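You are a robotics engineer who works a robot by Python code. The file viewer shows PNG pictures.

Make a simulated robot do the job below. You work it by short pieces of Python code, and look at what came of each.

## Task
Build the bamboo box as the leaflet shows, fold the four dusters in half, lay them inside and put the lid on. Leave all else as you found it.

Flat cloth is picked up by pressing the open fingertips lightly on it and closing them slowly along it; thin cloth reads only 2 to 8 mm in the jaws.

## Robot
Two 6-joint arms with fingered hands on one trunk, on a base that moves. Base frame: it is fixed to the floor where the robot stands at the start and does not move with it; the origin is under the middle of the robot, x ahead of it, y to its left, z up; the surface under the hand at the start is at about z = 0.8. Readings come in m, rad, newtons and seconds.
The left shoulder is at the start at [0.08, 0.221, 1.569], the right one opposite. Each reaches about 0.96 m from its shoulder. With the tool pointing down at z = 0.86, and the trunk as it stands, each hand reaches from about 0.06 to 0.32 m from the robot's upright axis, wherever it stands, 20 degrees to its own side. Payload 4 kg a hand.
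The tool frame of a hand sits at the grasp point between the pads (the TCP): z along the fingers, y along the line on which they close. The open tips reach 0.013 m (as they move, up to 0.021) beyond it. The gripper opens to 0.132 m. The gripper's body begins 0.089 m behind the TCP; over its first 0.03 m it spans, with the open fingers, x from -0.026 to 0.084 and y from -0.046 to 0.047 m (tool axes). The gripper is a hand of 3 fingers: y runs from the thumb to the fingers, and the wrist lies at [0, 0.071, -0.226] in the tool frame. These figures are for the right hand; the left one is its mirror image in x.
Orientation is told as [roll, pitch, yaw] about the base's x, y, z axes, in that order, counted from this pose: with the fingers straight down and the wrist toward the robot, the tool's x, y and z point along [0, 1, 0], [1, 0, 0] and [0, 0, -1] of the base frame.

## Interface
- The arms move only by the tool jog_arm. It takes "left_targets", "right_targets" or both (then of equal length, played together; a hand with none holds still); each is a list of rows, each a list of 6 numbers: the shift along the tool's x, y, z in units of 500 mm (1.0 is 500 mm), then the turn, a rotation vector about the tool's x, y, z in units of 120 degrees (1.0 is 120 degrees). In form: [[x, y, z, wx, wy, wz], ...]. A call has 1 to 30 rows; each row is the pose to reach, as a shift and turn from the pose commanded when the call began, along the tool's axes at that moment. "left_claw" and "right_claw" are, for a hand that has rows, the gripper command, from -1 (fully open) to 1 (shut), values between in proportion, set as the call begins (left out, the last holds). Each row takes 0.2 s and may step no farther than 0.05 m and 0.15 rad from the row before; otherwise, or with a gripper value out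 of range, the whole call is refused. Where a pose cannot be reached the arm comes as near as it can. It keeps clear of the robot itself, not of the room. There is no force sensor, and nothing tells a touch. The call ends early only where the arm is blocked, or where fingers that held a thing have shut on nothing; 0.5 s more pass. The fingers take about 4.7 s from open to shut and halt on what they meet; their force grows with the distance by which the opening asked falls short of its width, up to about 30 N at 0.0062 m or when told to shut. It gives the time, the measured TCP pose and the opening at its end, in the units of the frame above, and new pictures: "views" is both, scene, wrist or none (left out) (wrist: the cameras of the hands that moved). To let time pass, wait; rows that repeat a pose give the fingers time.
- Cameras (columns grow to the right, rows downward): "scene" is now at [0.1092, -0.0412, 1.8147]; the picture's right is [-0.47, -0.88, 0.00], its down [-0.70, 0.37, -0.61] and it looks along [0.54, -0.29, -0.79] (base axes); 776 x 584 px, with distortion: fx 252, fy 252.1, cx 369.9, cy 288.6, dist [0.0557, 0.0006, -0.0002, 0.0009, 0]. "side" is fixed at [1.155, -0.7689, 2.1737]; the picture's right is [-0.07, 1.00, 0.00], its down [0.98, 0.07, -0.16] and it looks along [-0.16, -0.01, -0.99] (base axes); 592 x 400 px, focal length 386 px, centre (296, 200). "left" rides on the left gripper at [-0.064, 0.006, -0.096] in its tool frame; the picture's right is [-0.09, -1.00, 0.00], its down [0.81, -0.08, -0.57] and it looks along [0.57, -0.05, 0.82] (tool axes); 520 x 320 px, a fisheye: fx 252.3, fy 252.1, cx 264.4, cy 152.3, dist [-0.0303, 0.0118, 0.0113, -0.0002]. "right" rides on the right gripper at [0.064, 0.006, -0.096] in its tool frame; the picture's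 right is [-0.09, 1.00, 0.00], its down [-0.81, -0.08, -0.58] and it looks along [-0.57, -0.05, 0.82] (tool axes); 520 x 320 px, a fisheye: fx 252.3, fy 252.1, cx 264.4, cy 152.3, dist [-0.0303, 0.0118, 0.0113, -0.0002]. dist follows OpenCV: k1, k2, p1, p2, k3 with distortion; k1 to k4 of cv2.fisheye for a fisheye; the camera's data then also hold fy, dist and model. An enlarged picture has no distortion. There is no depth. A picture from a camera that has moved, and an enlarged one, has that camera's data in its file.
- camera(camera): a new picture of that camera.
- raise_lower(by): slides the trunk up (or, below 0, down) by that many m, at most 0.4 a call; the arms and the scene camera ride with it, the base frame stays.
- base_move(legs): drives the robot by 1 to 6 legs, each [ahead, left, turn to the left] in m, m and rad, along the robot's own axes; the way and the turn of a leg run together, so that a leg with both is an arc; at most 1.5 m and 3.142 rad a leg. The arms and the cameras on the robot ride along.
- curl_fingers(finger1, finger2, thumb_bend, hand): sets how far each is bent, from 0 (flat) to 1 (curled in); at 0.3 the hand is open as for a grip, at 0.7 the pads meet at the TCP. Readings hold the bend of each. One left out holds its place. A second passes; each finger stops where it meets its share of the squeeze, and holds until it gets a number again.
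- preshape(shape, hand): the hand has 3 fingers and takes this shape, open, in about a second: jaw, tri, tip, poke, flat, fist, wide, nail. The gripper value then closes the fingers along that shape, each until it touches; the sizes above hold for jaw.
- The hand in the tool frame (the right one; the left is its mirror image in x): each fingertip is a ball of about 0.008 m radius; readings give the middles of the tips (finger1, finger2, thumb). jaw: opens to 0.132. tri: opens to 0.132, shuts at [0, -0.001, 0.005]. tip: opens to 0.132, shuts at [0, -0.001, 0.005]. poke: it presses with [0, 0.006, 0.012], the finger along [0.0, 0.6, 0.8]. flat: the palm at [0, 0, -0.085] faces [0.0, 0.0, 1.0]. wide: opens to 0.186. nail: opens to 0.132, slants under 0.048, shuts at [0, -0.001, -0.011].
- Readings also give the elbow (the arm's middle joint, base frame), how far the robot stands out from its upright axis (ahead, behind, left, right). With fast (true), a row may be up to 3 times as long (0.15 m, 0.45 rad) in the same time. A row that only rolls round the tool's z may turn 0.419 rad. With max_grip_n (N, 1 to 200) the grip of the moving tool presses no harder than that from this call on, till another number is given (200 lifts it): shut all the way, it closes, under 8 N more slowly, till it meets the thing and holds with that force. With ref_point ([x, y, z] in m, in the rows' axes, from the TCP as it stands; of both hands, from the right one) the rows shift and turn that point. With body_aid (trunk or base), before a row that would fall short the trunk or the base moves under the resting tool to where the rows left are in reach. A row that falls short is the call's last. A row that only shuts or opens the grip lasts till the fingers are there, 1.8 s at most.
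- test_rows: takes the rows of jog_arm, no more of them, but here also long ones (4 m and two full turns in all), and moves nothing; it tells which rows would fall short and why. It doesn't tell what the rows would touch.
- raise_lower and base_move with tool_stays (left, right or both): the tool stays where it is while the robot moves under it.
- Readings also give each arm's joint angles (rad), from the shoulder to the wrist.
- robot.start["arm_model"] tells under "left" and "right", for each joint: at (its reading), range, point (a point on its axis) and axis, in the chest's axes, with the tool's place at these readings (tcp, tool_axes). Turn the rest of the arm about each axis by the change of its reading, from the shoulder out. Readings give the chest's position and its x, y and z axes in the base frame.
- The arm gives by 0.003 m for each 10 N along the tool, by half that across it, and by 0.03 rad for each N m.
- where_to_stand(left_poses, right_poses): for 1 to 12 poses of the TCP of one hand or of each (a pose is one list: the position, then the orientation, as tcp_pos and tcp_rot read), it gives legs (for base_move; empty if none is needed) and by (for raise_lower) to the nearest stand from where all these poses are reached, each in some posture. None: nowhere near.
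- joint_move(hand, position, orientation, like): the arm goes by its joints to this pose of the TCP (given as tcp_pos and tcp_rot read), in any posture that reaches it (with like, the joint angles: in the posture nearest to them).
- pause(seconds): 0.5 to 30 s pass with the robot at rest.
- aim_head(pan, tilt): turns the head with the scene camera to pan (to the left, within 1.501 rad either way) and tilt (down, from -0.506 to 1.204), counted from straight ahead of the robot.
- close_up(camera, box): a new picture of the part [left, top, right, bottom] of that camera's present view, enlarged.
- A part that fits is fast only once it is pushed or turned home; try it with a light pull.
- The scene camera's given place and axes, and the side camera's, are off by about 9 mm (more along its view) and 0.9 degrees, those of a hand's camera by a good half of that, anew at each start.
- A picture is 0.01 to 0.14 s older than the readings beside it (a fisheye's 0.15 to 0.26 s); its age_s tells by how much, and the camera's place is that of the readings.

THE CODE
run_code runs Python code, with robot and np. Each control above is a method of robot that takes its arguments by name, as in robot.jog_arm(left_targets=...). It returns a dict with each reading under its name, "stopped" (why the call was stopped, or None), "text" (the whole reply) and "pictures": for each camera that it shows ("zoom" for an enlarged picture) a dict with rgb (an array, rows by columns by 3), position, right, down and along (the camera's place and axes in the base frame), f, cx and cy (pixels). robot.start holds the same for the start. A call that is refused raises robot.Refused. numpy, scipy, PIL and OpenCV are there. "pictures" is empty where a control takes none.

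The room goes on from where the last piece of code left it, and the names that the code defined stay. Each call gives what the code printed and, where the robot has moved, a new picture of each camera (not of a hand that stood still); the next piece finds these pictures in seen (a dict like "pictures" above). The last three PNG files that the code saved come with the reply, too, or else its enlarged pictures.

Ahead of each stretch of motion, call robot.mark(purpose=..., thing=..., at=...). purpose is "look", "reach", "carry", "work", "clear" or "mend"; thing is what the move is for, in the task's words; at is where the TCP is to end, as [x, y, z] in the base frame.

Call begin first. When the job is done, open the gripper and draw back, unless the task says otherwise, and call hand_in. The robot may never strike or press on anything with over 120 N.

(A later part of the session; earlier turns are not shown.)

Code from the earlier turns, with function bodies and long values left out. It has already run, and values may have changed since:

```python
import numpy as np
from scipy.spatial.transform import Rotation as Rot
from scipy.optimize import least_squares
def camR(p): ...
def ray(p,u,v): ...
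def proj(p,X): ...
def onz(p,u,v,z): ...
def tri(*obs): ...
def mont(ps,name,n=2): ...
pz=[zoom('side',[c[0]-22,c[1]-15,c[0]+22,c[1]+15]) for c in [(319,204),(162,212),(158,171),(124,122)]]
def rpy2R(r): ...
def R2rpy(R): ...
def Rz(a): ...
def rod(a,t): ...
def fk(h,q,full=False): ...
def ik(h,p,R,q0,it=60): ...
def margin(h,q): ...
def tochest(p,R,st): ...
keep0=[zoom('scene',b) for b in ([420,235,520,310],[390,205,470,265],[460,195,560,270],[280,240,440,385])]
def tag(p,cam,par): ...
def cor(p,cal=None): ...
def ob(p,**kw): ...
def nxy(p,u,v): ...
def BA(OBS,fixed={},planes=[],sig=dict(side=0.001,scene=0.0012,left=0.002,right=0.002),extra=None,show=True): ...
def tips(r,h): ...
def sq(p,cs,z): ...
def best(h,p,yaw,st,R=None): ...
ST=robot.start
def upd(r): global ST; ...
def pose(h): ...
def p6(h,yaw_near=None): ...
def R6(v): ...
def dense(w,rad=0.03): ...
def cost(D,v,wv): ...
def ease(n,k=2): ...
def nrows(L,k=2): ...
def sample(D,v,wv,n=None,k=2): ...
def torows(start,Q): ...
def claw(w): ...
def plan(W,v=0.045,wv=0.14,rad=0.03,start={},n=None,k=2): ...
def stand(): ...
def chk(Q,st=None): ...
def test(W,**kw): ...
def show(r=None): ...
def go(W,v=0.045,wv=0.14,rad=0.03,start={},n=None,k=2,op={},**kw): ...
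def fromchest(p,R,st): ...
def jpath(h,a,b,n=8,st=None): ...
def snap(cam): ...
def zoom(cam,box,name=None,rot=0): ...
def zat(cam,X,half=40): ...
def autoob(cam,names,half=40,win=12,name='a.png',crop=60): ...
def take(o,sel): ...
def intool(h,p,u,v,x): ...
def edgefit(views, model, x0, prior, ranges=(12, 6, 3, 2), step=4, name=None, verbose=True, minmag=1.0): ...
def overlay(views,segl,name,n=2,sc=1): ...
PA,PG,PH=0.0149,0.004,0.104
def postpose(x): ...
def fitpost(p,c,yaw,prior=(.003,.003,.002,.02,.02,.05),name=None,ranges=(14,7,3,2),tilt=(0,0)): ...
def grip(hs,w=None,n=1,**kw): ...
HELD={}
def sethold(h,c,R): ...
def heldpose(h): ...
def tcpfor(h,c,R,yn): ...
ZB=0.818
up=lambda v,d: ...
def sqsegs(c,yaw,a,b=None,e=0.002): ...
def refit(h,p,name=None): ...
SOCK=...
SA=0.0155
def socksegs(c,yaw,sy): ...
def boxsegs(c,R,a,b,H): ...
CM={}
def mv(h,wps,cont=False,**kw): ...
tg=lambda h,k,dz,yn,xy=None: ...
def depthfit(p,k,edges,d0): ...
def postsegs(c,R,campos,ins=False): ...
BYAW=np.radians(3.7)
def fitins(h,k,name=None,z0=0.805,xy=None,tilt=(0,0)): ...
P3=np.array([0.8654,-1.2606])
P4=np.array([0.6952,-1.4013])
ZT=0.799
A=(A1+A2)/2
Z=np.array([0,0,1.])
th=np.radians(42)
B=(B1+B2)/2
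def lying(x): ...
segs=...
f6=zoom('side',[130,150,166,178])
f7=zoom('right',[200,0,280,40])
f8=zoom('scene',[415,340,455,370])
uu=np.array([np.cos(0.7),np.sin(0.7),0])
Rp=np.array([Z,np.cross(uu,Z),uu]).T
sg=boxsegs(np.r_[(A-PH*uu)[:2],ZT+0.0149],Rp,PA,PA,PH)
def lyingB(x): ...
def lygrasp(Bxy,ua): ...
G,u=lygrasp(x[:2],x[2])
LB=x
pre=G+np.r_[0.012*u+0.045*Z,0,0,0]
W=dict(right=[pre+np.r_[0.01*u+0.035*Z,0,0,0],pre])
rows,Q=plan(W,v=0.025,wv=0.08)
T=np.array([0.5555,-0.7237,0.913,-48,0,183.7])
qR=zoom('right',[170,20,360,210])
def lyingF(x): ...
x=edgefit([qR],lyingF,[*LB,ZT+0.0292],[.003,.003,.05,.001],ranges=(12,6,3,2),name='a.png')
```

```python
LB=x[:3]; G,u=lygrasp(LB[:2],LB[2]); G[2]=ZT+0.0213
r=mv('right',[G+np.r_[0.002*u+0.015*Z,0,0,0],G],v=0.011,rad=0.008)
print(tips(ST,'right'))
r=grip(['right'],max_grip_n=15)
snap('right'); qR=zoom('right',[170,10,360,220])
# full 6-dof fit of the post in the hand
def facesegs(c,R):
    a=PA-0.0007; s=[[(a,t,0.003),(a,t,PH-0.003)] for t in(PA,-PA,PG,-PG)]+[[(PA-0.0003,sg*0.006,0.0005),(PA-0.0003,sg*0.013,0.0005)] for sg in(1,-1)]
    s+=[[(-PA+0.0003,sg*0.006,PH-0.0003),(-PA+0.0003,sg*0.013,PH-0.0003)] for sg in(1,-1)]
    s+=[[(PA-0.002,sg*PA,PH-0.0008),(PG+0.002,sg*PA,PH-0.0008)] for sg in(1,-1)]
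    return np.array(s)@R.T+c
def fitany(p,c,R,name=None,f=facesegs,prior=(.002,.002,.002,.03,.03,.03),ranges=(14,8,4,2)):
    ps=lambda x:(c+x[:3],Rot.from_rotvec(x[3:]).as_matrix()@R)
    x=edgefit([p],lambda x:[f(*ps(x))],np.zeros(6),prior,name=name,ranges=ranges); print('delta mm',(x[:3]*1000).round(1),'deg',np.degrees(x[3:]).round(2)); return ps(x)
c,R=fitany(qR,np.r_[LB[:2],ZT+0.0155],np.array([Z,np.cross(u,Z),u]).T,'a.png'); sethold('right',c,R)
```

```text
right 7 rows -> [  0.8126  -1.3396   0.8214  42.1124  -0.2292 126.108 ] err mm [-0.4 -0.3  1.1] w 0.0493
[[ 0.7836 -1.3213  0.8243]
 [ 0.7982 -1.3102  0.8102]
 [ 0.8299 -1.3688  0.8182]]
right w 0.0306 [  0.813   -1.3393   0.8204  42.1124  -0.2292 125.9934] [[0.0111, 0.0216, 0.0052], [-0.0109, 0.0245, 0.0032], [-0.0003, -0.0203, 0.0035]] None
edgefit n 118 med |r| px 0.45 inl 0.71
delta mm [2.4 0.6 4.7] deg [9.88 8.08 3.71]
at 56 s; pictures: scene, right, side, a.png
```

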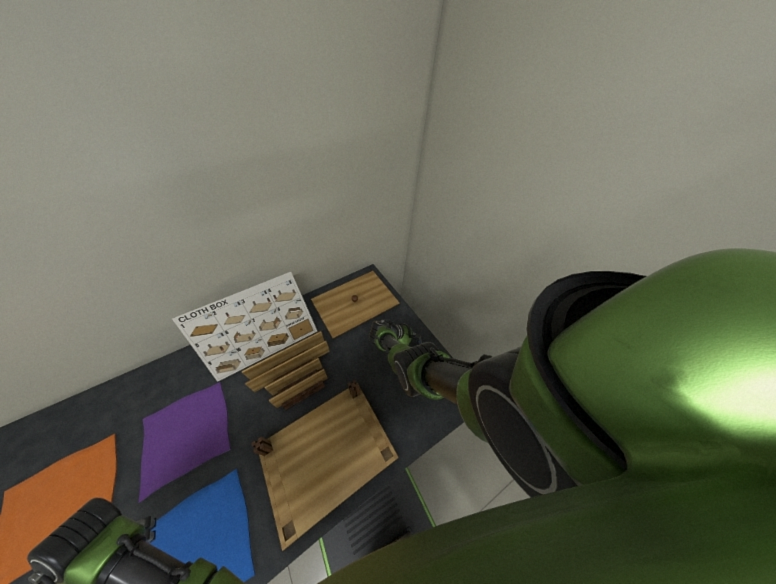

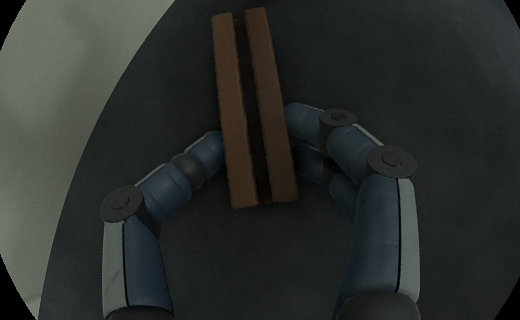

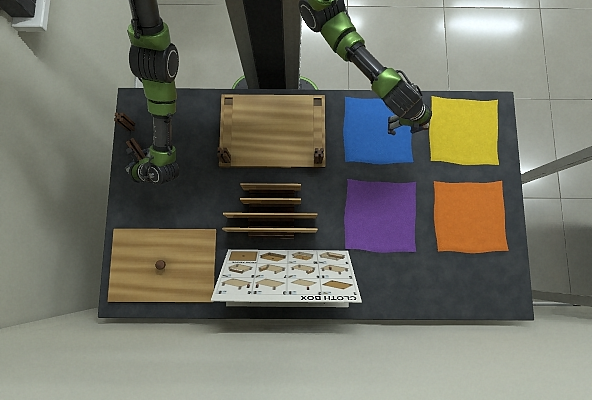

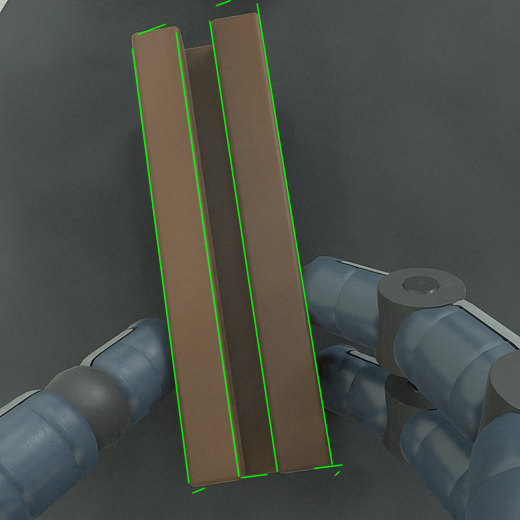

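```python
def facesegs(c,R):
    a=PA-0.0007; s=[[(a,t,0.003),(a,t,PH-0.003)] for t in(PA,-PA,PG,-PG)]+[[(PA-0.0005,sg*0.006,z),(PA-0.0005,sg*0.013,z)] for sg in(1,-1) for z in(0.0002,PH)]
    s+=[[(0.0066,-0.0025,0.0003),(0.0066,0.0025,0.0003)]]
    return np.array(s)@R.T+c
qR=zoom('right',[160,0,370,220])
u2=Rz(np.radians(3.5))@u
c,R=fitany(qR,np.r_[LB[:2]+0.004*np.array([u[1],-u[0]]),ZT+0.0155],np.array([Z,np.cross(u2,Z),u2]).T,'a.png',prior=(.003,.003,.002,.03,.03,.03),ranges=(18,10,5,3,2)); sethold('right',c,R); print(c,R)
snap('side'); f6=zoom('side',[118,128,166,178]); overlay([f6],[boxsegs(c,R,PA,PA,PH)],'b.png',sc=1.5)
```

```text
edgefit n 119 med |r| px 0.73 inl 0.72
delta mm [1.5 3.  1.7] deg [4.57 4.12 0.25]
[ 0.7532 -1.3863  0.8162] [[ 0.072   0.6403  0.7647]
 [-0.0794 -0.7606  0.6443]
 [ 0.9942 -0.1072 -0.0039]]
at 56 s; pictures: a.png, b.png
```

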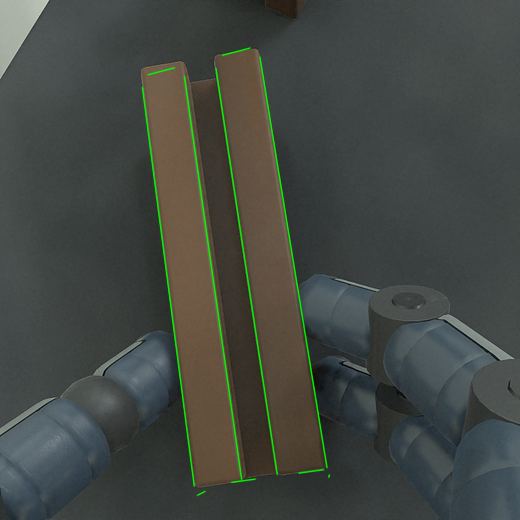

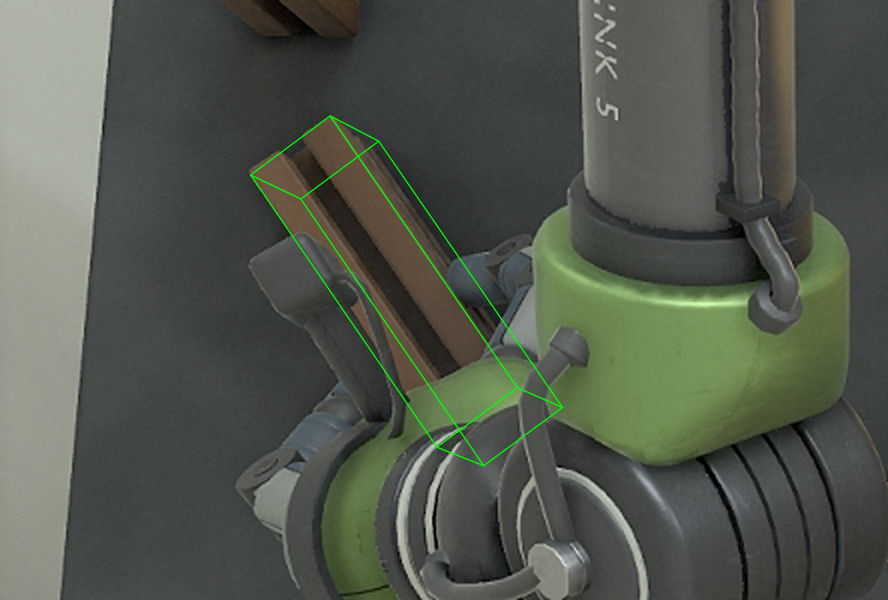

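```python
def pnp(obs,c,R,prior=(.005,.005,.005,.1,.1,.1)):
    ps=lambda x:(c+x[:3],Rot.from_rotvec(x[3:]).as_matrix()@R)
    def res(x):
        cc,RR=ps(x); return np.concatenate([proj(cor(p),RR@np.array(L)+cc)[0]-uv for p,L,uv in obs]+[x/np.array(prior)])
    s=least_squares(res,np.zeros(6),x_scale=0.001); print('pnp res',s.fun[:-6].round(1),'d mm',(s.x[:3]*1e3).round(1),'deg',np.degrees(s.x[3:]).round(2)); return ps(s.x)
c0=np.r_[LB[:2]+0.004*np.array([u[1],-u[0]]),ZT+0.0155]; R0_=np.array([Z,np.cross(u2,Z),u2]).T
a=PA-0.0006
c,R=pnp([(qR,(a,PA,0),(141,67)),(qR,(a,-PA,0),(259,47)),(qR,(a,PA,PH),(194,488)),(qR,(a,-PA,PH),(327,471)),(qR,(0.007,PG,0),(190,81)),(qR,(0.007,PG,PH),(247,477)),(f6,(a,PA,0),(248/1.5,170/1.5)),(f6,(a,-PA,0),(328/1.5,115/1.5))],c0,R0_)
sethold('right',c,R); print(R)
overlay([f6,qR],[boxsegs(c,R,PA,PA,PH),facesegs(c,R)],'a.png')
RK=Rz(BYAW+3*np.pi/2); T=tcpfor('right',(*SOCK['FL'],ZB+0.02),RK,180); print(T)
a0=p6('right',126)
W=dict(right=[up(a0,0.05),(0.78,-1.26,0.97,25,0,135),(0.66,-1.10,1.0,-10,0,158),(0.585,-0.90,0.99,-38,0,176),up(T,0.035),T])
rows,Q=plan(W,v=0.035,wv=0.09,rad=0.05); chk(Q)
for q in Q['right'][::2]:
    Rt=R6(q); print(q.round(3),'bottom',q[:3]+Rt@HELD['right'][0],'cam',q[:3]+Rt@[0.08,0,-0.096])
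```

```text
pnp res [-0.3  1.2 -0.6 -0.9  1.1  0.5 -0.4 -1.3 -0.6 -0.4 -1.2  1.4  0.2 -0.7  2.6 -1.6] d mm [ 0.3  0.8 -0.2] deg [0.43 1.09 0.15]
[[ 0.0189  0.6426  0.7659]
 [-0.0075 -0.766   0.6428]
 [ 0.9998 -0.018  -0.0097]]
[  0.5567  -0.7232   0.9163 -48.4586  -4.0109 182.9394]
right 28 margins 0.65 0.75 0.70 0.62 0.58 0.56 0.56 0.57 0.49 0.43 0.37 0.33 0.29 0.27 0.26 0.27 0.29 0.32 0.36 0.39 0.45 0.41 0.39 0.38 0.37 0.37 0.36 0.36 q [-1.5  -0.29  0.    1.59 -0.97 -0.7  -0.75]
[  0.813  -1.339   0.834  42.112  -0.229 125.993] bottom [ 0.7521 -1.3886  0.828 ] cam [ 0.8174 -1.3367  0.9589]
[  0.806  -1.322   0.891  38.314  -0.178 127.993] bottom [ 0.7469 -1.3727  0.8798] cam [ 0.8034 -1.324   1.016 ]
[  0.789  -1.281   0.942  29.568  -0.064 132.622] bottom [ 0.736  -1.335   0.9195] cam [ 0.7723 -1.2963  1.0654]
[  0.765  -1.241   0.971  20.902  -0.007 137.758] bottom [ 0.7207 -1.2964  0.937 ] cam [ 0.738  -1.2713  1.0893]
[  0.737  -1.203   0.981  12.452   0.    143.246] bottom [ 0.7014 -1.2572  0.9367] cam [ 0.7026 -1.2486  1.0917]
[  0.708  -1.164   0.988   4.032   0.    148.779] bottom [ 0.6816 -1.2157  0.9349] cam [ 0.6702 -1.2266  1.0894]
[  0.679  -1.125   0.995  -4.39    0.    154.31 ] bottom [ 0.6617 -1.1714  0.9339] cam [ 0.6416 -1.2035  1.0845]
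[  0.653  -1.078   0.998 -12.831   0.    159.811] bottom [ 0.643  -1.117   0.9306] cam [ 0.6186 -1.1713  1.074 ]
[  0.63   -1.019   0.996 -21.302   0.    165.266] bottom [ 0.6262 -1.0489  0.9232] cam [ 0.6019 -1.1251  1.0563]
[  0.607  -0.959   0.993 -29.778   0.    170.714] bottom [ 0.6081 -0.9777  0.9166] cam [ 0.5881 -1.0743  1.0365]
[  0.586  -0.895   0.987 -37.517  -0.334 175.707] bottom [ 0.5893 -0.9033  0.9091] cam [ 0.5773 -1.0165  1.0147]
[  0.574  -0.829   0.974 -42.199  -1.61  178.786] bottom [ 0.5755 -0.8307  0.8959] cam [ 0.5715 -0.9527  0.9918]
[  0.563  -0.763   0.96  -46.101  -3.107 181.375] bottom [ 0.5629 -0.7594  0.8813] cam [ 0.5666 -0.8876  0.9687]
[  0.557  -0.723   0.928 -48.459  -4.011 182.939] bottom [ 0.555  -0.7164  0.8494] cam [ 0.5634 -0.8479  0.9315]
at 56 s; pictures: a.png
```

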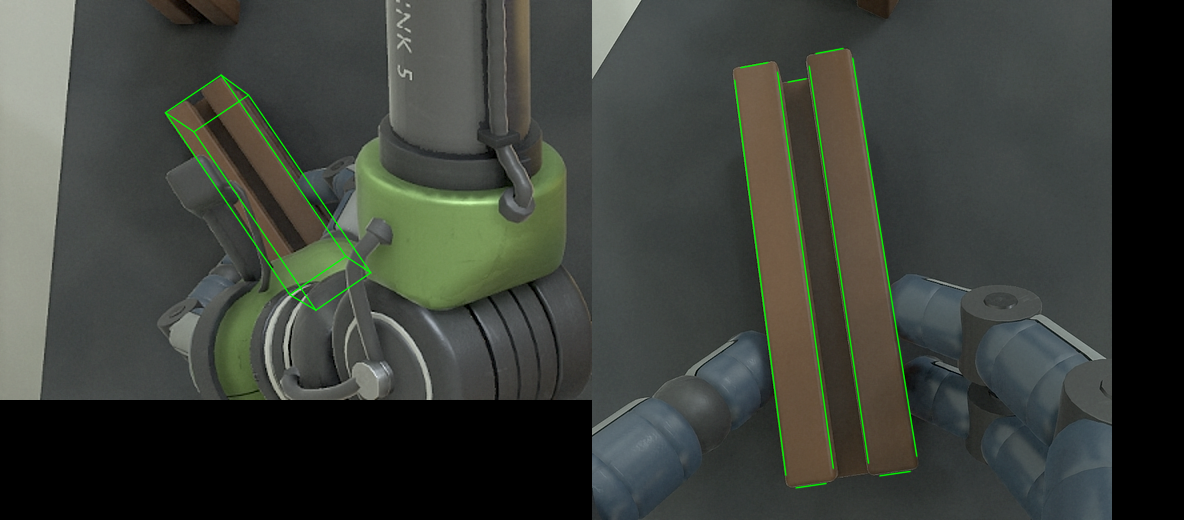

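```python
def meas_sock(keys):
    snap('scene'); snap('side')
    for k in keys:
        vs=[zat('scene',(*SOCK[k],ZB),32),zat('side',(*SOCK[k],ZB),22)]
        xs=[edgefit([v],lambda x:[sqsegs(np.r_[x[:2],ZB],x[2],SA)],[*SOCK[k],BYAW],[.003,.003,.01],ranges=(6,3,2)) for v in vs]
        print(k,[(x[:2],np.degrees(x[2]).round(2)) for x in xs]); SOCK[k]=(xs[0][:2]+xs[1][:2])/2
meas_sock(['FL','FR']); print(np.degrees(np.arctan2(*(SOCK['FL']-SOCK['FR'])[[1,0]]))-90)
T=tcpfor('right',(*SOCK['FL'],ZB+0.02),RK,180); W['right'][-2:]=[up(T,0.035),T]
robot.mark(purpose='carry',thing='third corner post to the front-left socket',at=list(T[:3]))
r=go(W,v=0.035,wv=0.09,rad=0.05)
snap('right');snap('scene');snap('side')
c,R=heldpose('right')
qR=zoom('right',[160,0,370,220]); g1=zat('scene',c+0.05*Z,45); g2=zat('side',c+0.05*Z,26)
overlay([qR,g1,g2],[np.concatenate([facesegs(c,R),sqsegs(np.r_[SOCK['FL'],ZB],BYAW,SA)])]+[np.concatenate([boxsegs(c,R,PA,PA,PH),sqsegs(np.r_[SOCK['FL'],ZB],BYAW,SA)])]*2,'a.png',n=3)
```

```text
edgefit n 100 med |r| px 0.35 inl 1.00
edgefit n 62 med |r| px 0.37 inl 1.00
FL [(array([ 0.555 , -0.7178]), np.float64(3.72)), (array([ 0.5542, -0.7184]), np.float64(3.82))]
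edgefit n 84 med |r| px 0.23 inl 1.00
edgefit n 62 med |r| px 0.34 inl 1.00
FR [(array([ 0.5762, -1.0469]), np.float64(3.73)), (array([ 0.5755, -1.048 ]), np.float64(3.7))]
3.695127517366771
right 28 rows -> [  0.5526  -0.7253   0.9144 -48.0139  -3.7815 183.0133] err mm [-3.7 -0.4 -1.9] w 0.0277
at 62 s; pictures: scene, right, side
```

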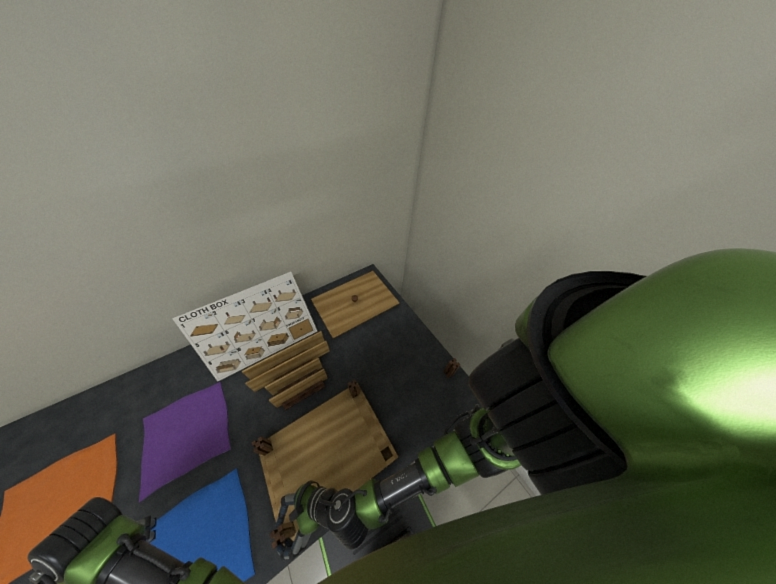

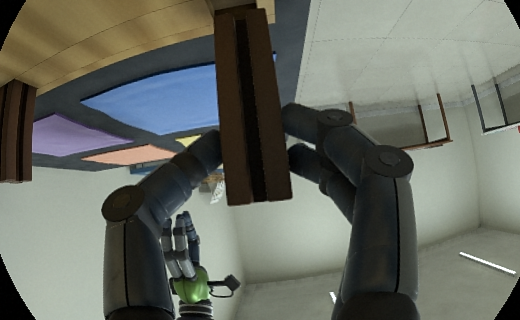

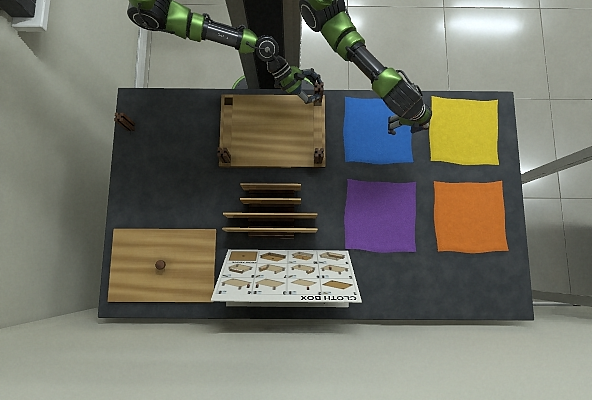

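```python
sk=sqsegs(np.r_[SOCK['FL'],ZB],BYAW,SA)
overlay([qR],[np.concatenate([facesegs(c,R),sk])],'a.png',sc=1.5)
overlay([g1],[np.concatenate([boxsegs(c,R,PA,PA,PH),sk])],'b.png',sc=1.3)
overlay([g2],[np.concatenate([boxsegs(c,R,PA,PA,PH),sk])],'c.png',sc=2)
print(c,R)
```

```text
[ 0.5512 -0.7191  0.836 ] [[ 0.0663  0.9978 -0.0044]
 [-0.9978  0.0664  0.0075]
 [ 0.0078  0.0039  1.    ]]
at 62 s; pictures: a.png, b.png, c.png
```

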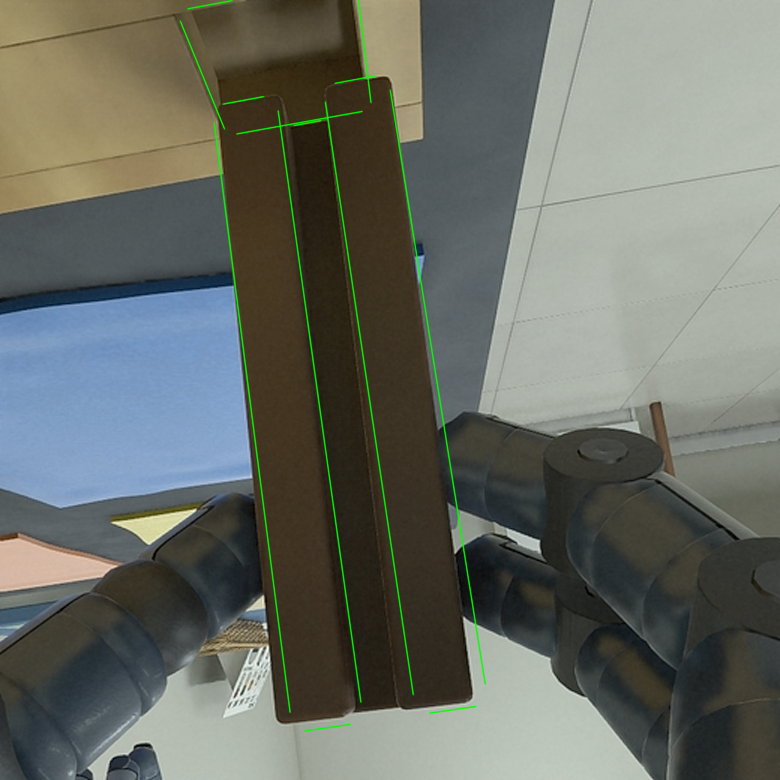

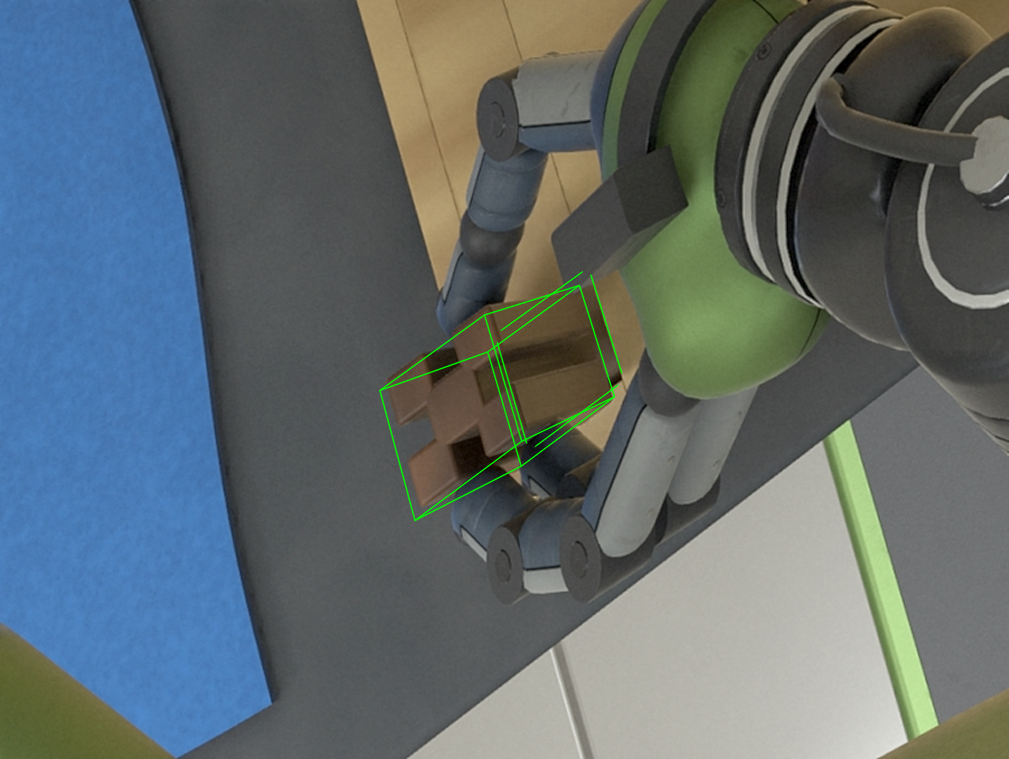

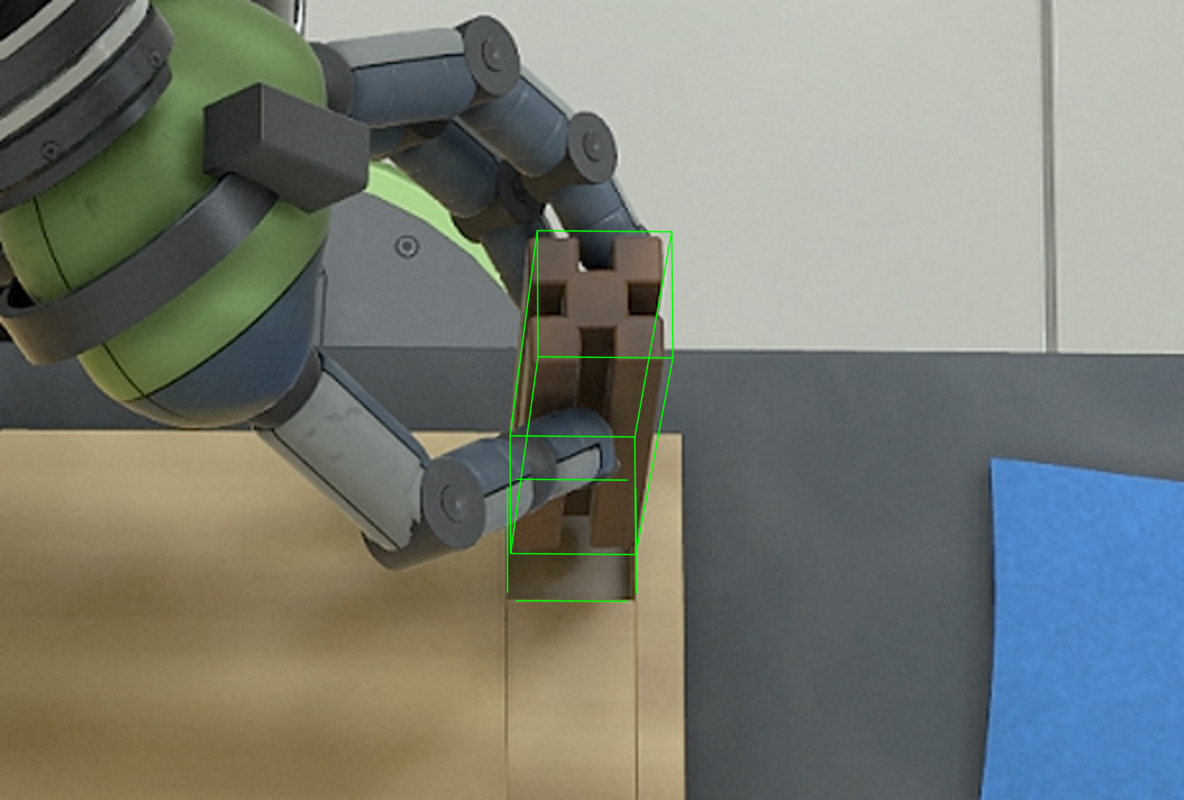

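```python
a=PA-0.0004; S_=lambda uv,s:(np.array(uv)+0.5)/s-0.5
obs=[(qR,(a,PA,0.0003),S_((217,102),1.5)),(qR,(a,-PA,0.0003),S_((392,74),1.5)),(qR,(a,PA,PH),S_((277,724),1.5)),(qR,(a,-PA,PH),S_((473,703),1.5)),(qR,(0.007,PG,0),S_((290,125),1.5)),
(g2,(PA,-a,PH-.0003),S_((531,236),2)),(g2,(-PA,-a,PH-.0003),S_((662,237),2)),(g2,(PA,a,0.0005),S_((511,547),2)),(g2,(-PA,a,0.0005),S_((635,548),2)),
(g1,(-a,PA,PH),S_((386,383),1.3)),(g1,(-a,-PA,PH),S_((421,512),1.3)),(g1,(a,PA,PH),S_((487,307),1.3))]
c,R=pnp(obs,c,R); sethold('right',c,R); print(c,R)
overlay([qR,g1,g2],[np.concatenate([facesegs(c,R),sk])]+[np.concatenate([boxsegs(c,R,PA,PA,PH),sk])]*2,'a.png',n=3)
```

```text
pnp res [ 0.2  0.7  0.1 -1.6  1.3  1.7  3.   0.2  0.1 -2.1 -0.9  2.2  0.9  0.4  1.6  1.1  2.2 -0.5 -1.4 -1.1 -0.3 -1.7 -1.  -0.9] d mm [-1.2  0.6 -0.5] deg [1.07 1.44 1.13]
[ 0.55   -0.7185  0.8355] [[ 0.0859  0.9961  0.0207]
 [-0.9962  0.0862 -0.0109]
 [-0.0127 -0.0197  0.9997]]
at 62 s; pictures: none, as the robot has not moved
```

```python
robot.mark(purpose='work',thing='put third post into front-left socket',at=list(T[:3]-[0,0,0.034]))
T1=tcpfor('right',(*SOCK['FL'],ZB+0.004),RK,180)
r=mv('right',[up(T1,0.006),T1],v=0.006,wv=0.03,rad=0.003)
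snap('right');snap('scene');snap('side'); c,R=heldpose('right'); print(c)
qR=zoom('right',[190,0,330,100]); g1=zat('scene',c+0.03*Z,35); g2=zat('side',c+0.03*Z,20)
overlay([qR,g2],[np.concatenate([facesegs(c,R),sk]),np.concatenate([boxsegs(c,R,PA,PA,PH)[[1,4,7,10,9]],sk])],'d.png',sc=1.4)
```

```text
right 5 rows -> [  0.5559  -0.7244   0.9015 -47.4982  -2.8075 181.9247] err mm [ 0.5 -0.3  0.5] w 0.0277
[ 0.5548 -0.7182  0.8225]
at 63 s; pictures: scene, right, side, d.png
```

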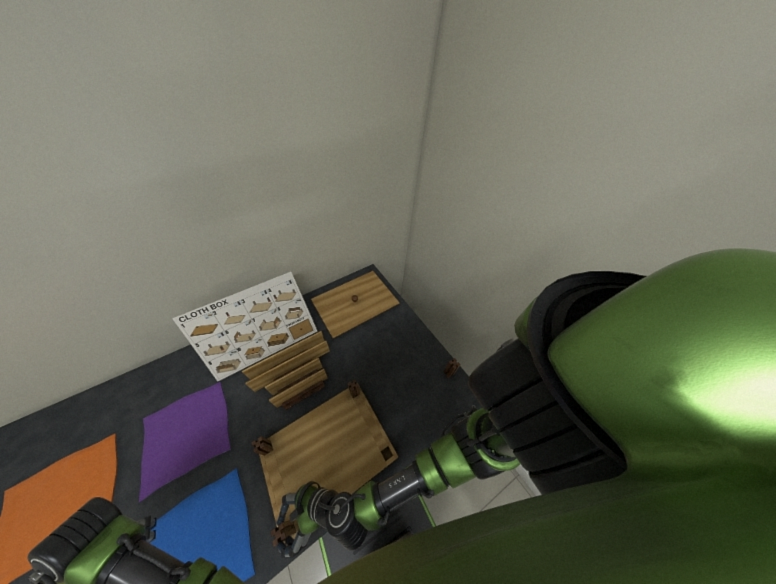

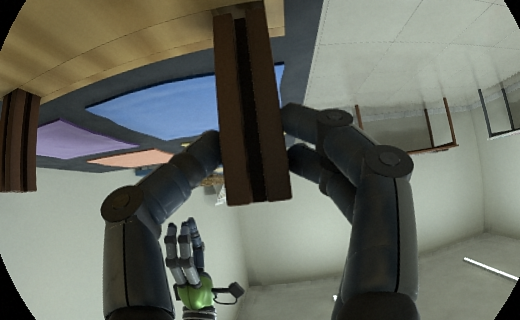

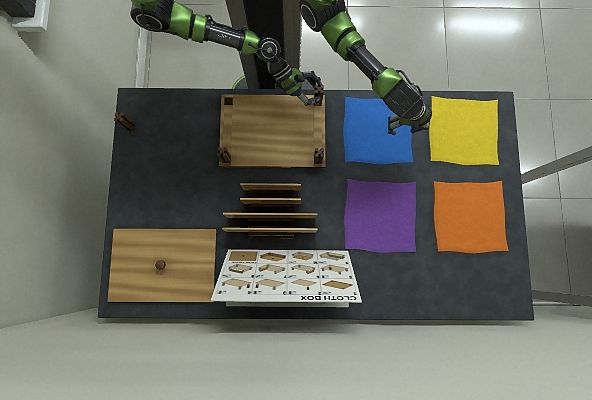

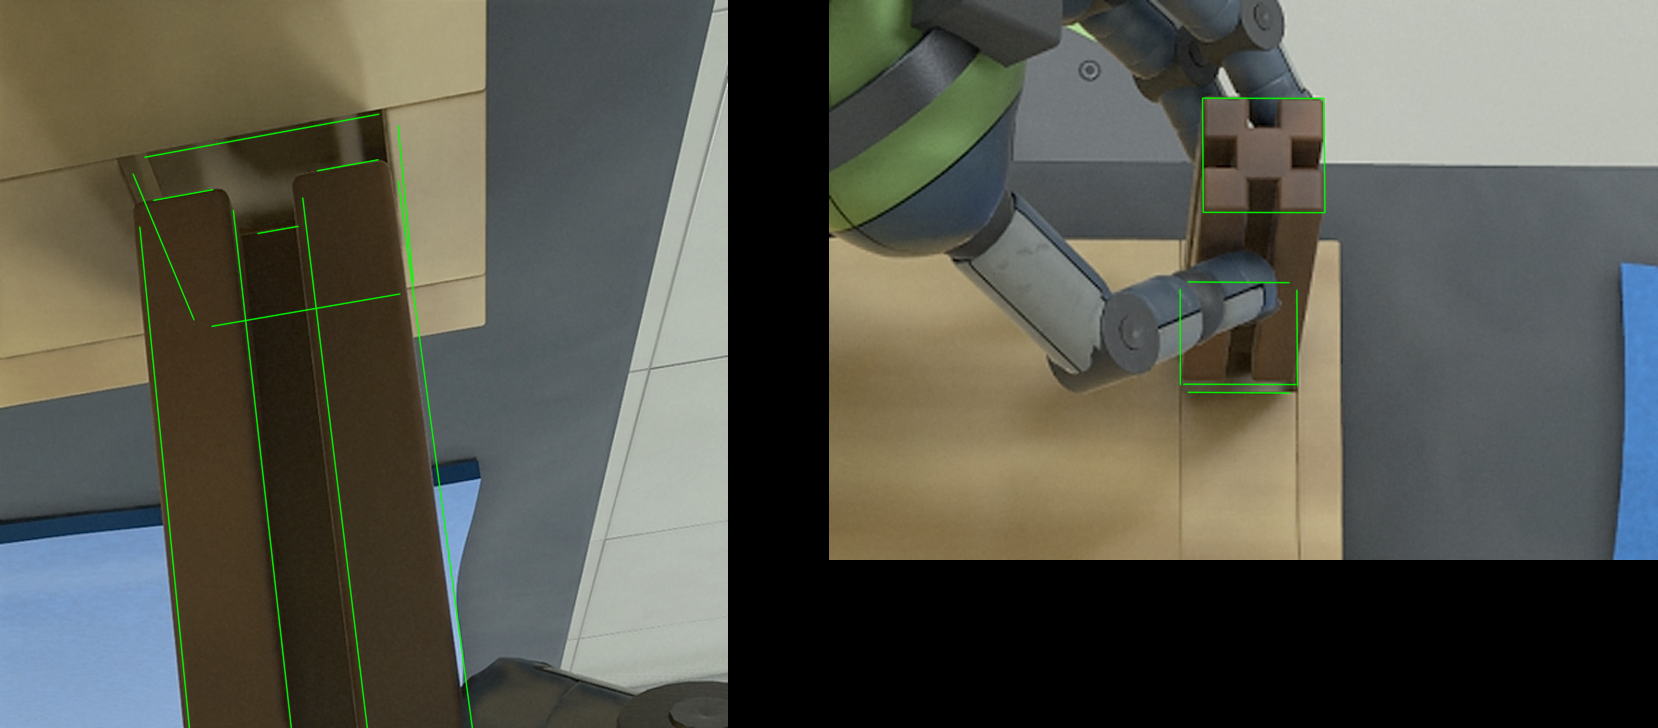

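```python
r=mv('right',[up(CM['right'],-0.0205)],cont=True,v=0.005)
snap('right');snap('side'); c,R=heldpose('right'); print(c)
qR=zoom('right',[170,0,350,220]); g2=zat('side',c+0.03*Z,20)
overlay([qR,g2],[np.concatenate([facesegs(c,R),sk]),np.concatenate([boxsegs(np.r_[SOCK['FL'],0.804],RK,PA,PA,PH)[[1,4,7,10]],sk])],'a.png')
```

```text
right 6 rows -> [  0.5557  -0.7233   0.883  -47.7274  -2.9221 181.8674] err mm [0.3 0.8 2.5] w 0.0279
[ 0.5544 -0.7168  0.8041]
at 65 s; pictures: scene, right, side, a.png
```

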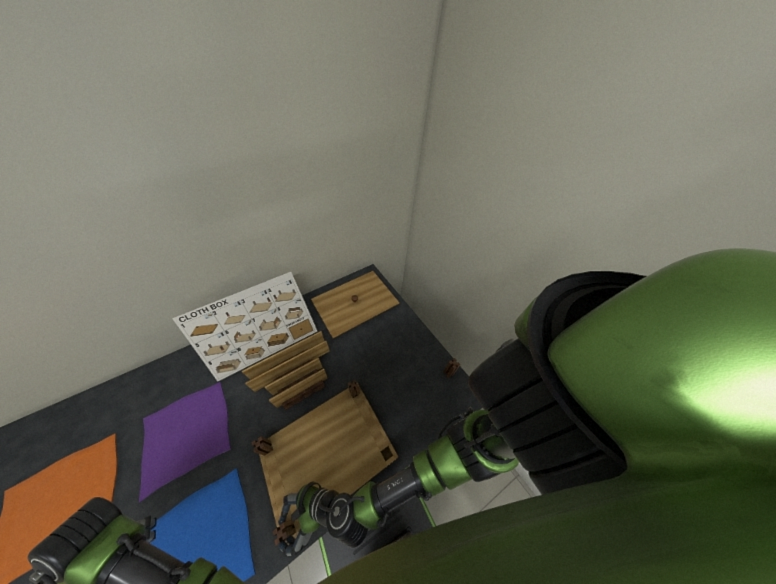

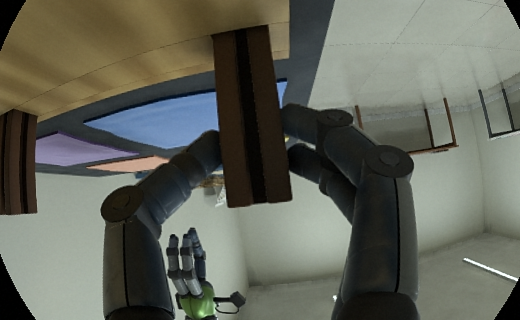

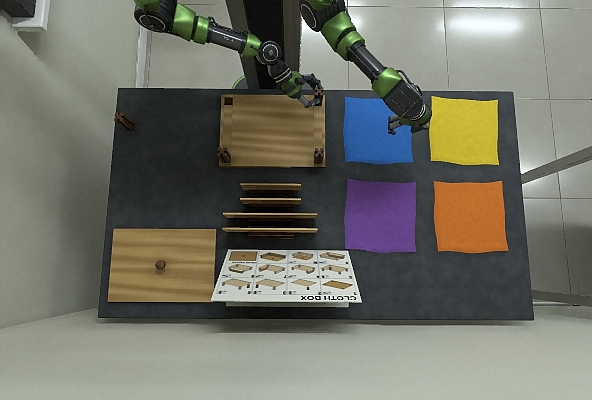

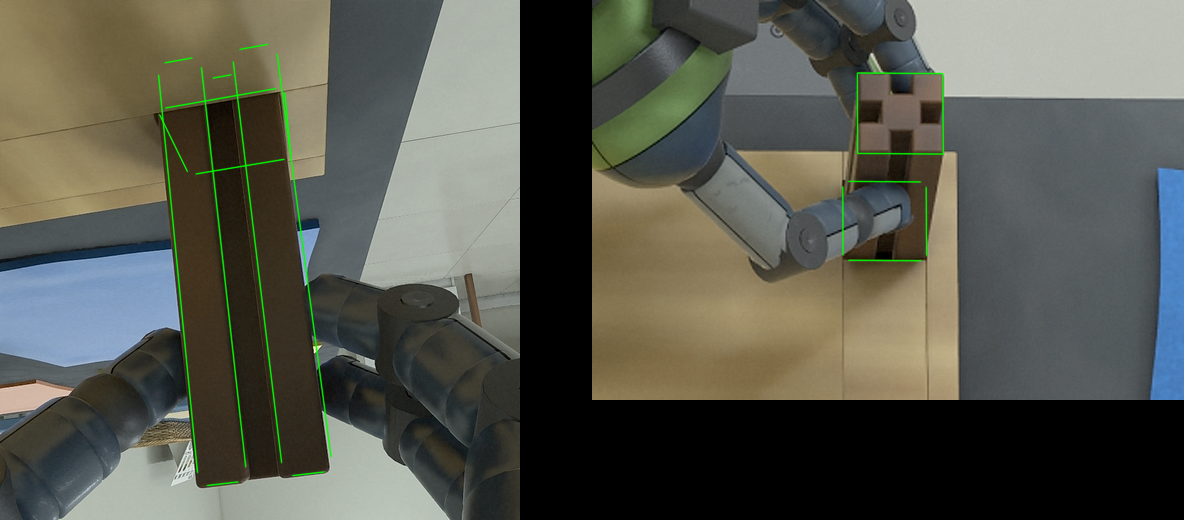

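```python
robot.mark(purpose='clear',thing='front-left post',at=[0.556,-0.77,0.935])
r=grip(['right'],0.048)
a0=p6('right',180)
W=dict(right=[a0+[0,-0.05,0.06,0,0,0],(0.61,-1.02,1.0,-22,0,155),(0.68,-1.33,0.995,0,0,101),(*P4,0.985,0,0,93.3),(*P4,0.96,0,0,93.3)])
rows,Q=plan(W,v=0.04,wv=0.1,rad=0.05,k=3); chk(Q); print(robot.test_rows(**rows)['text'])
robot.mark(purpose='reach',thing='fourth corner post',at=[*P4,0.96])
r=go(W,v=0.04,wv=0.1,rad=0.05,k=3)
snap('right'); qR=zoom('right',[190,20,340,170]); xr=fitpost(qR,(*P4,0.798),3.3,name='a.png')
```

```text
right w 0.048 [   0.5558   -0.7237    0.8806  -47.4982   -2.9221 -178.0753] [[0.0114, 0.0329, 0.0053], [-0.012, 0.0322, 0.0044], [-0.0007, -0.0335, 0.0041]] None
right 24 margins 0.34 0.34 0.34 0.33 0.32 0.32 0.34 0.38 0.33 0.29 0.27 0.25 0.25 0.25 0.25 0.26 0.28 0.31 0.35 0.41 0.48 0.55 0.62 0.64 q [ 0.75 -0.28  0.    1.92 -0.51 -1.15 -2.28]
right hand would fall short: row 17, 18, 19, 20, 21, 22, 23, 24 (row 17: the arm would meet the robot's body; short by 0.027 m and 0.087 rad; another posture of the arm reaches the last pose; with body_aid the robot looks for a place from which the rows are in reach)
right fingertips at the last pose, as now bent (base frame): [[0.68, -1.371, 0.954], [0.704, -1.369, 0.954], [0.696, -1.435, 0.955]]
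right 24 rows -> [  0.6503  -1.2073   0.9963  -9.2246   0.     122.4984] err mm [-44.9 194.   36.3] w 0.0482
numpy/_core/fromnumeric.py:3860: RuntimeWarning: Mean of empty slice.
  return _methods._mean(a, axis=axis, dtype=dtype,
numpy/_core/_methods.py:144: RuntimeWarning: invalid value encountered in scalar divide
  ret = ret.dtype.type(ret / rcount)
edgefit n 0 med |r| px nan inl nan
post bottom [ 0.6952 -1.4013  0.798 ] top [ 0.6952 -1.4013  0.902 ] tilt [0. 0.] yaw 3.3
at 71 s; pictures: scene, right, side, a.png
```

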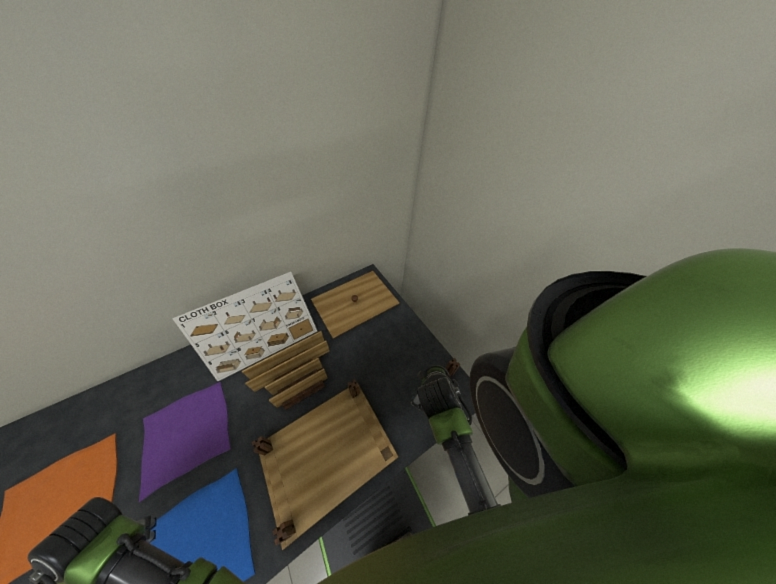

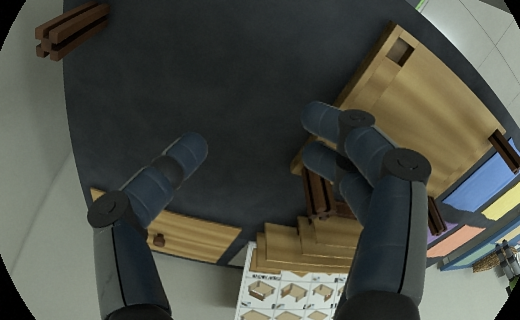

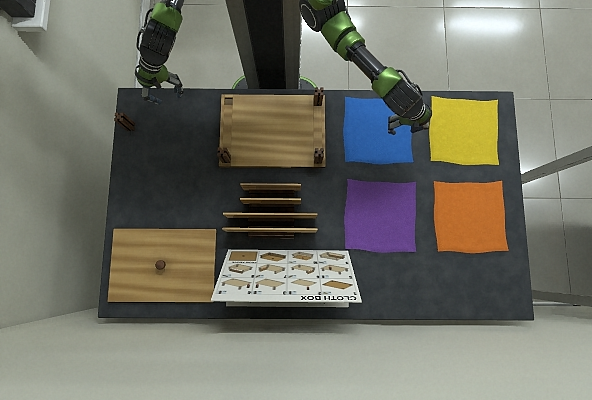

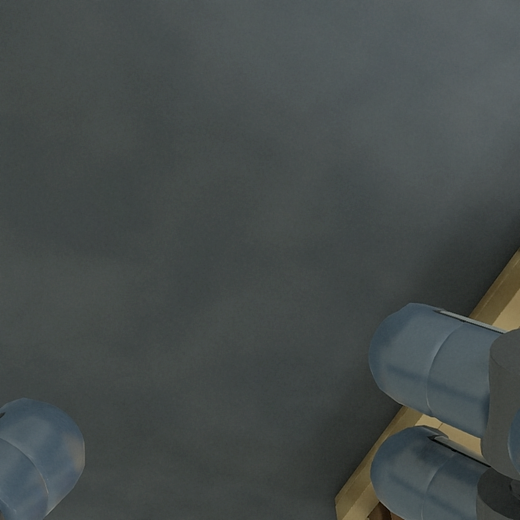

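```python
def go(W,v=0.04,wv=0.1,rad=0.03,start={},n=None,k=2,op={},dry=False,**kw):
    rows,Q=plan(W,v,wv,rad,start,n,k)
    t=robot.test_rows(**rows)['text']
    if dry: chk(Q); print(t); return Q
    if 'every row is in reach' not in t: chk(Q); raise RuntimeError(t)
    for h,w in op.items(): kw[h+'_claw']=claw(w)
    r=upd(robot.jog_arm(**rows,**kw))
    if r['stopped']: print('STOPPED',r['text'])
    for h in W: print(h,len(Q[h]),'rows ->',p6(h,Q[h][-1][5]).round(4),'err mm',((p6(h)-Q[h][-1])[:3]*1000).round(1),'w',r[h+'_gripper_width'])
    return r
show()
W=dict(right=[(0.725,-1.30,0.995,0,0,108),(*P4,0.985,0,0,93.3),(*P4,0.96,0,0,93.3)])
r=go(W,v=0.035,wv=0.09,rad=0.04,k=3)
snap('right'); qR=zoom('right',[190,20,340,170]); xr=fitpost(qR,(*P4,0.798),3.3,name='a.png')
```

```text
t 70.6 stopped None
left [ 0.6997 -0.4395  0.9792] [  0.11  -0.11 -90.18] w 0.0471 q [0.719, -0.246, 0.0, 1.955, -0.531, -1.251, -2.241]
right [ 0.6503 -1.2073  0.9963] [ -9.22   0.   122.5 ] w 0.0482 q [0.244, -0.775, 0.0, 2.295, -0.452, -0.941, -2.164]
right 10 margins 0.28 0.29 0.33 0.39 0.45 0.49 0.53 0.57 0.62 0.64 q [ 0.75 -0.28  0.    1.92 -0.51 -1.15 -2.28]
Traceback (most recent call last):
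  File "code57", line 14, in <module>
    r=go(W,v=0.035,wv=0.09,rad=0.04,k=3)
  File "code57", line 6, in go
    if 'every row is in reach' not in t: chk(Q); raise RuntimeError(t)
                                                 ^^^^^^^^^^^^^^^^^^^^^
RuntimeError: right hand would fall short: row 1, 2, 3, 4, 5, 6, 7, 8, 9, 10 (row 1: the arm would meet the robot's body; short by 0.009 m and 0.017 rad; another posture of the arm reaches the last pose; with body_aid the robot looks for a place from which the rows are in reach)
right fingertips at the last pose, as now bent (base frame): [[0.682, -1.37, 0.955], [0.706, -1.369, 0.955], [0.698, -1.434, 0.956]]
at 71 s; pictures: scene, side
```

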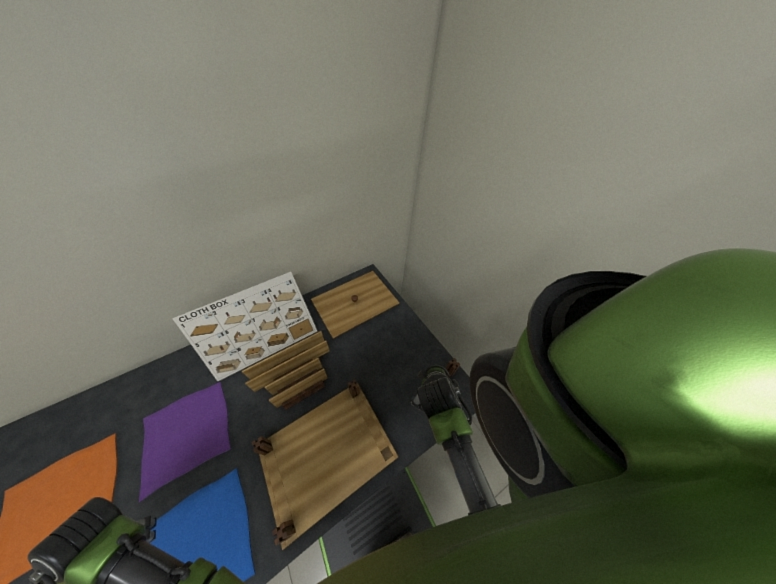

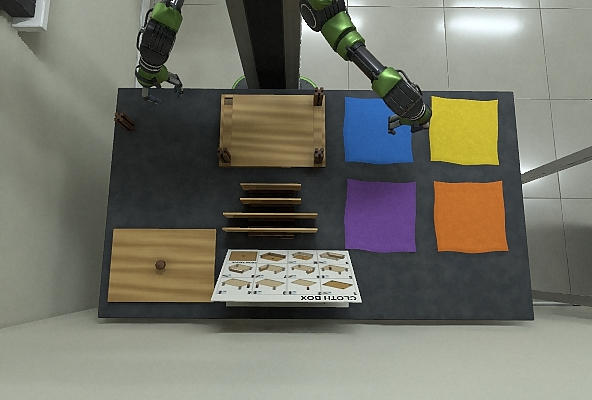

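```python
W=dict(right=[(0.75,-1.23,0.995,0,0,118),(0.755,-1.34,0.99,0,0,103),(*P4,0.985,0,0,93.3),(*P4,0.96,0,0,93.3)])
go(W,v=0.035,wv=0.09,rad=0.04,k=3,dry=True)
W2=dict(right=[(0.75,-1.23,0.995,0,0,118),(0.755,-1.34,0.99,0,0,103),(*P4,0.985,0,0,93.3),(*P4,0.88,0,0,93.3),(*P4,0.94,0,0,93.3),(0.77,-1.30,0.95,0,0,120),(0.72,-1.15,0.95,0,0,155),(*SOCK['FR'],0.94,0,0,183.7),(*SOCK['FR'],0.88,0,0,183.7)])
Q=go(W2,v=0.05,wv=0.15,rad=0.04,n=30,dry=True)
```

```text
right 12 margins 0.28 0.30 0.35 0.41 0.47 0.51 0.54 0.56 0.57 0.58 0.62 0.64 q [ 0.75 -0.28  0.    1.92 -0.51 -1.15 -2.28]
every row is in reach
right fingertips at the last pose, as now bent (base frame): [[0.682, -1.37, 0.955], [0.706, -1.369, 0.955], [0.698, -1.434, 0.956]]
right 30 margins 0.28 0.32 0.38 0.45 0.49 0.53 0.56 0.57 0.61 0.71 0.81 0.76 0.69 0.67 0.66 0.64 0.62 0.59 0.56 0.53 0.51 0.49 0.47 0.44 0.42 0.38 0.38 0.41 0.43 0.44 q [-1.39 -0.71  0.    1.92 -0.75 -1.14 -1.52]
every row is in reach
right fingertips at the last pose, as now bent (base frame): [[0.545, -1.061, 0.875], [0.544, -1.038, 0.875], [0.609, -1.045, 0.876]]
at 71 s; pictures: scene, side
```

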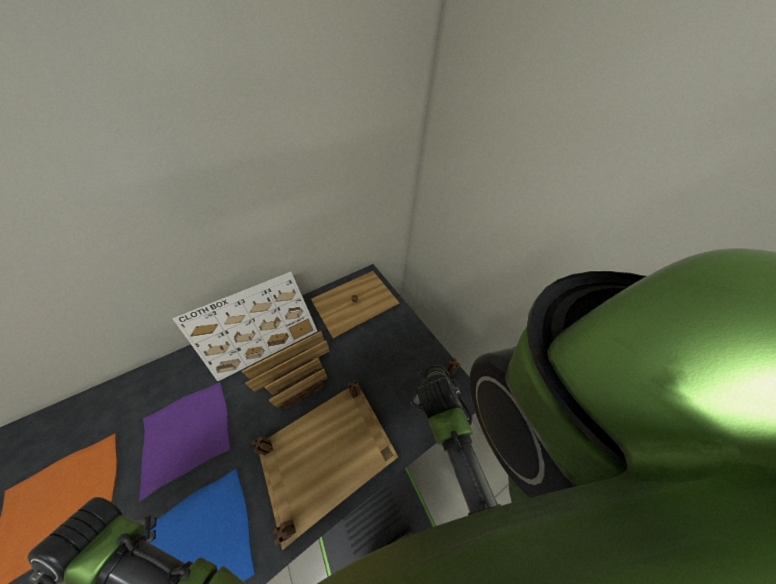

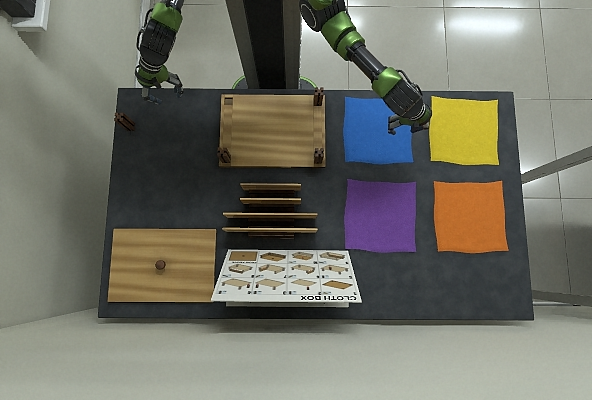

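```python
r=go(W,v=0.035,wv=0.09,rad=0.04,k=3)
snap('right'); qR=zoom('right',[190,20,340,170]); xr=fitpost(qR,(*P4,0.798),3.3,name='a.png')
```

```text
right 12 rows -> [ 0.6957 -1.4017  0.9602  0.4011  0.1146 93.2775] err mm [ 0.5 -0.4  0.2] w 0.0482
edgefit n 150 med |r| px 0.24 inl 0.81
post bottom [ 0.6946 -1.402   0.7956] top [ 0.6948 -1.4017  0.8996] tilt [-0.14  0.14] yaw 3.03
at 73 s; pictures: scene, right, side, a.png
```

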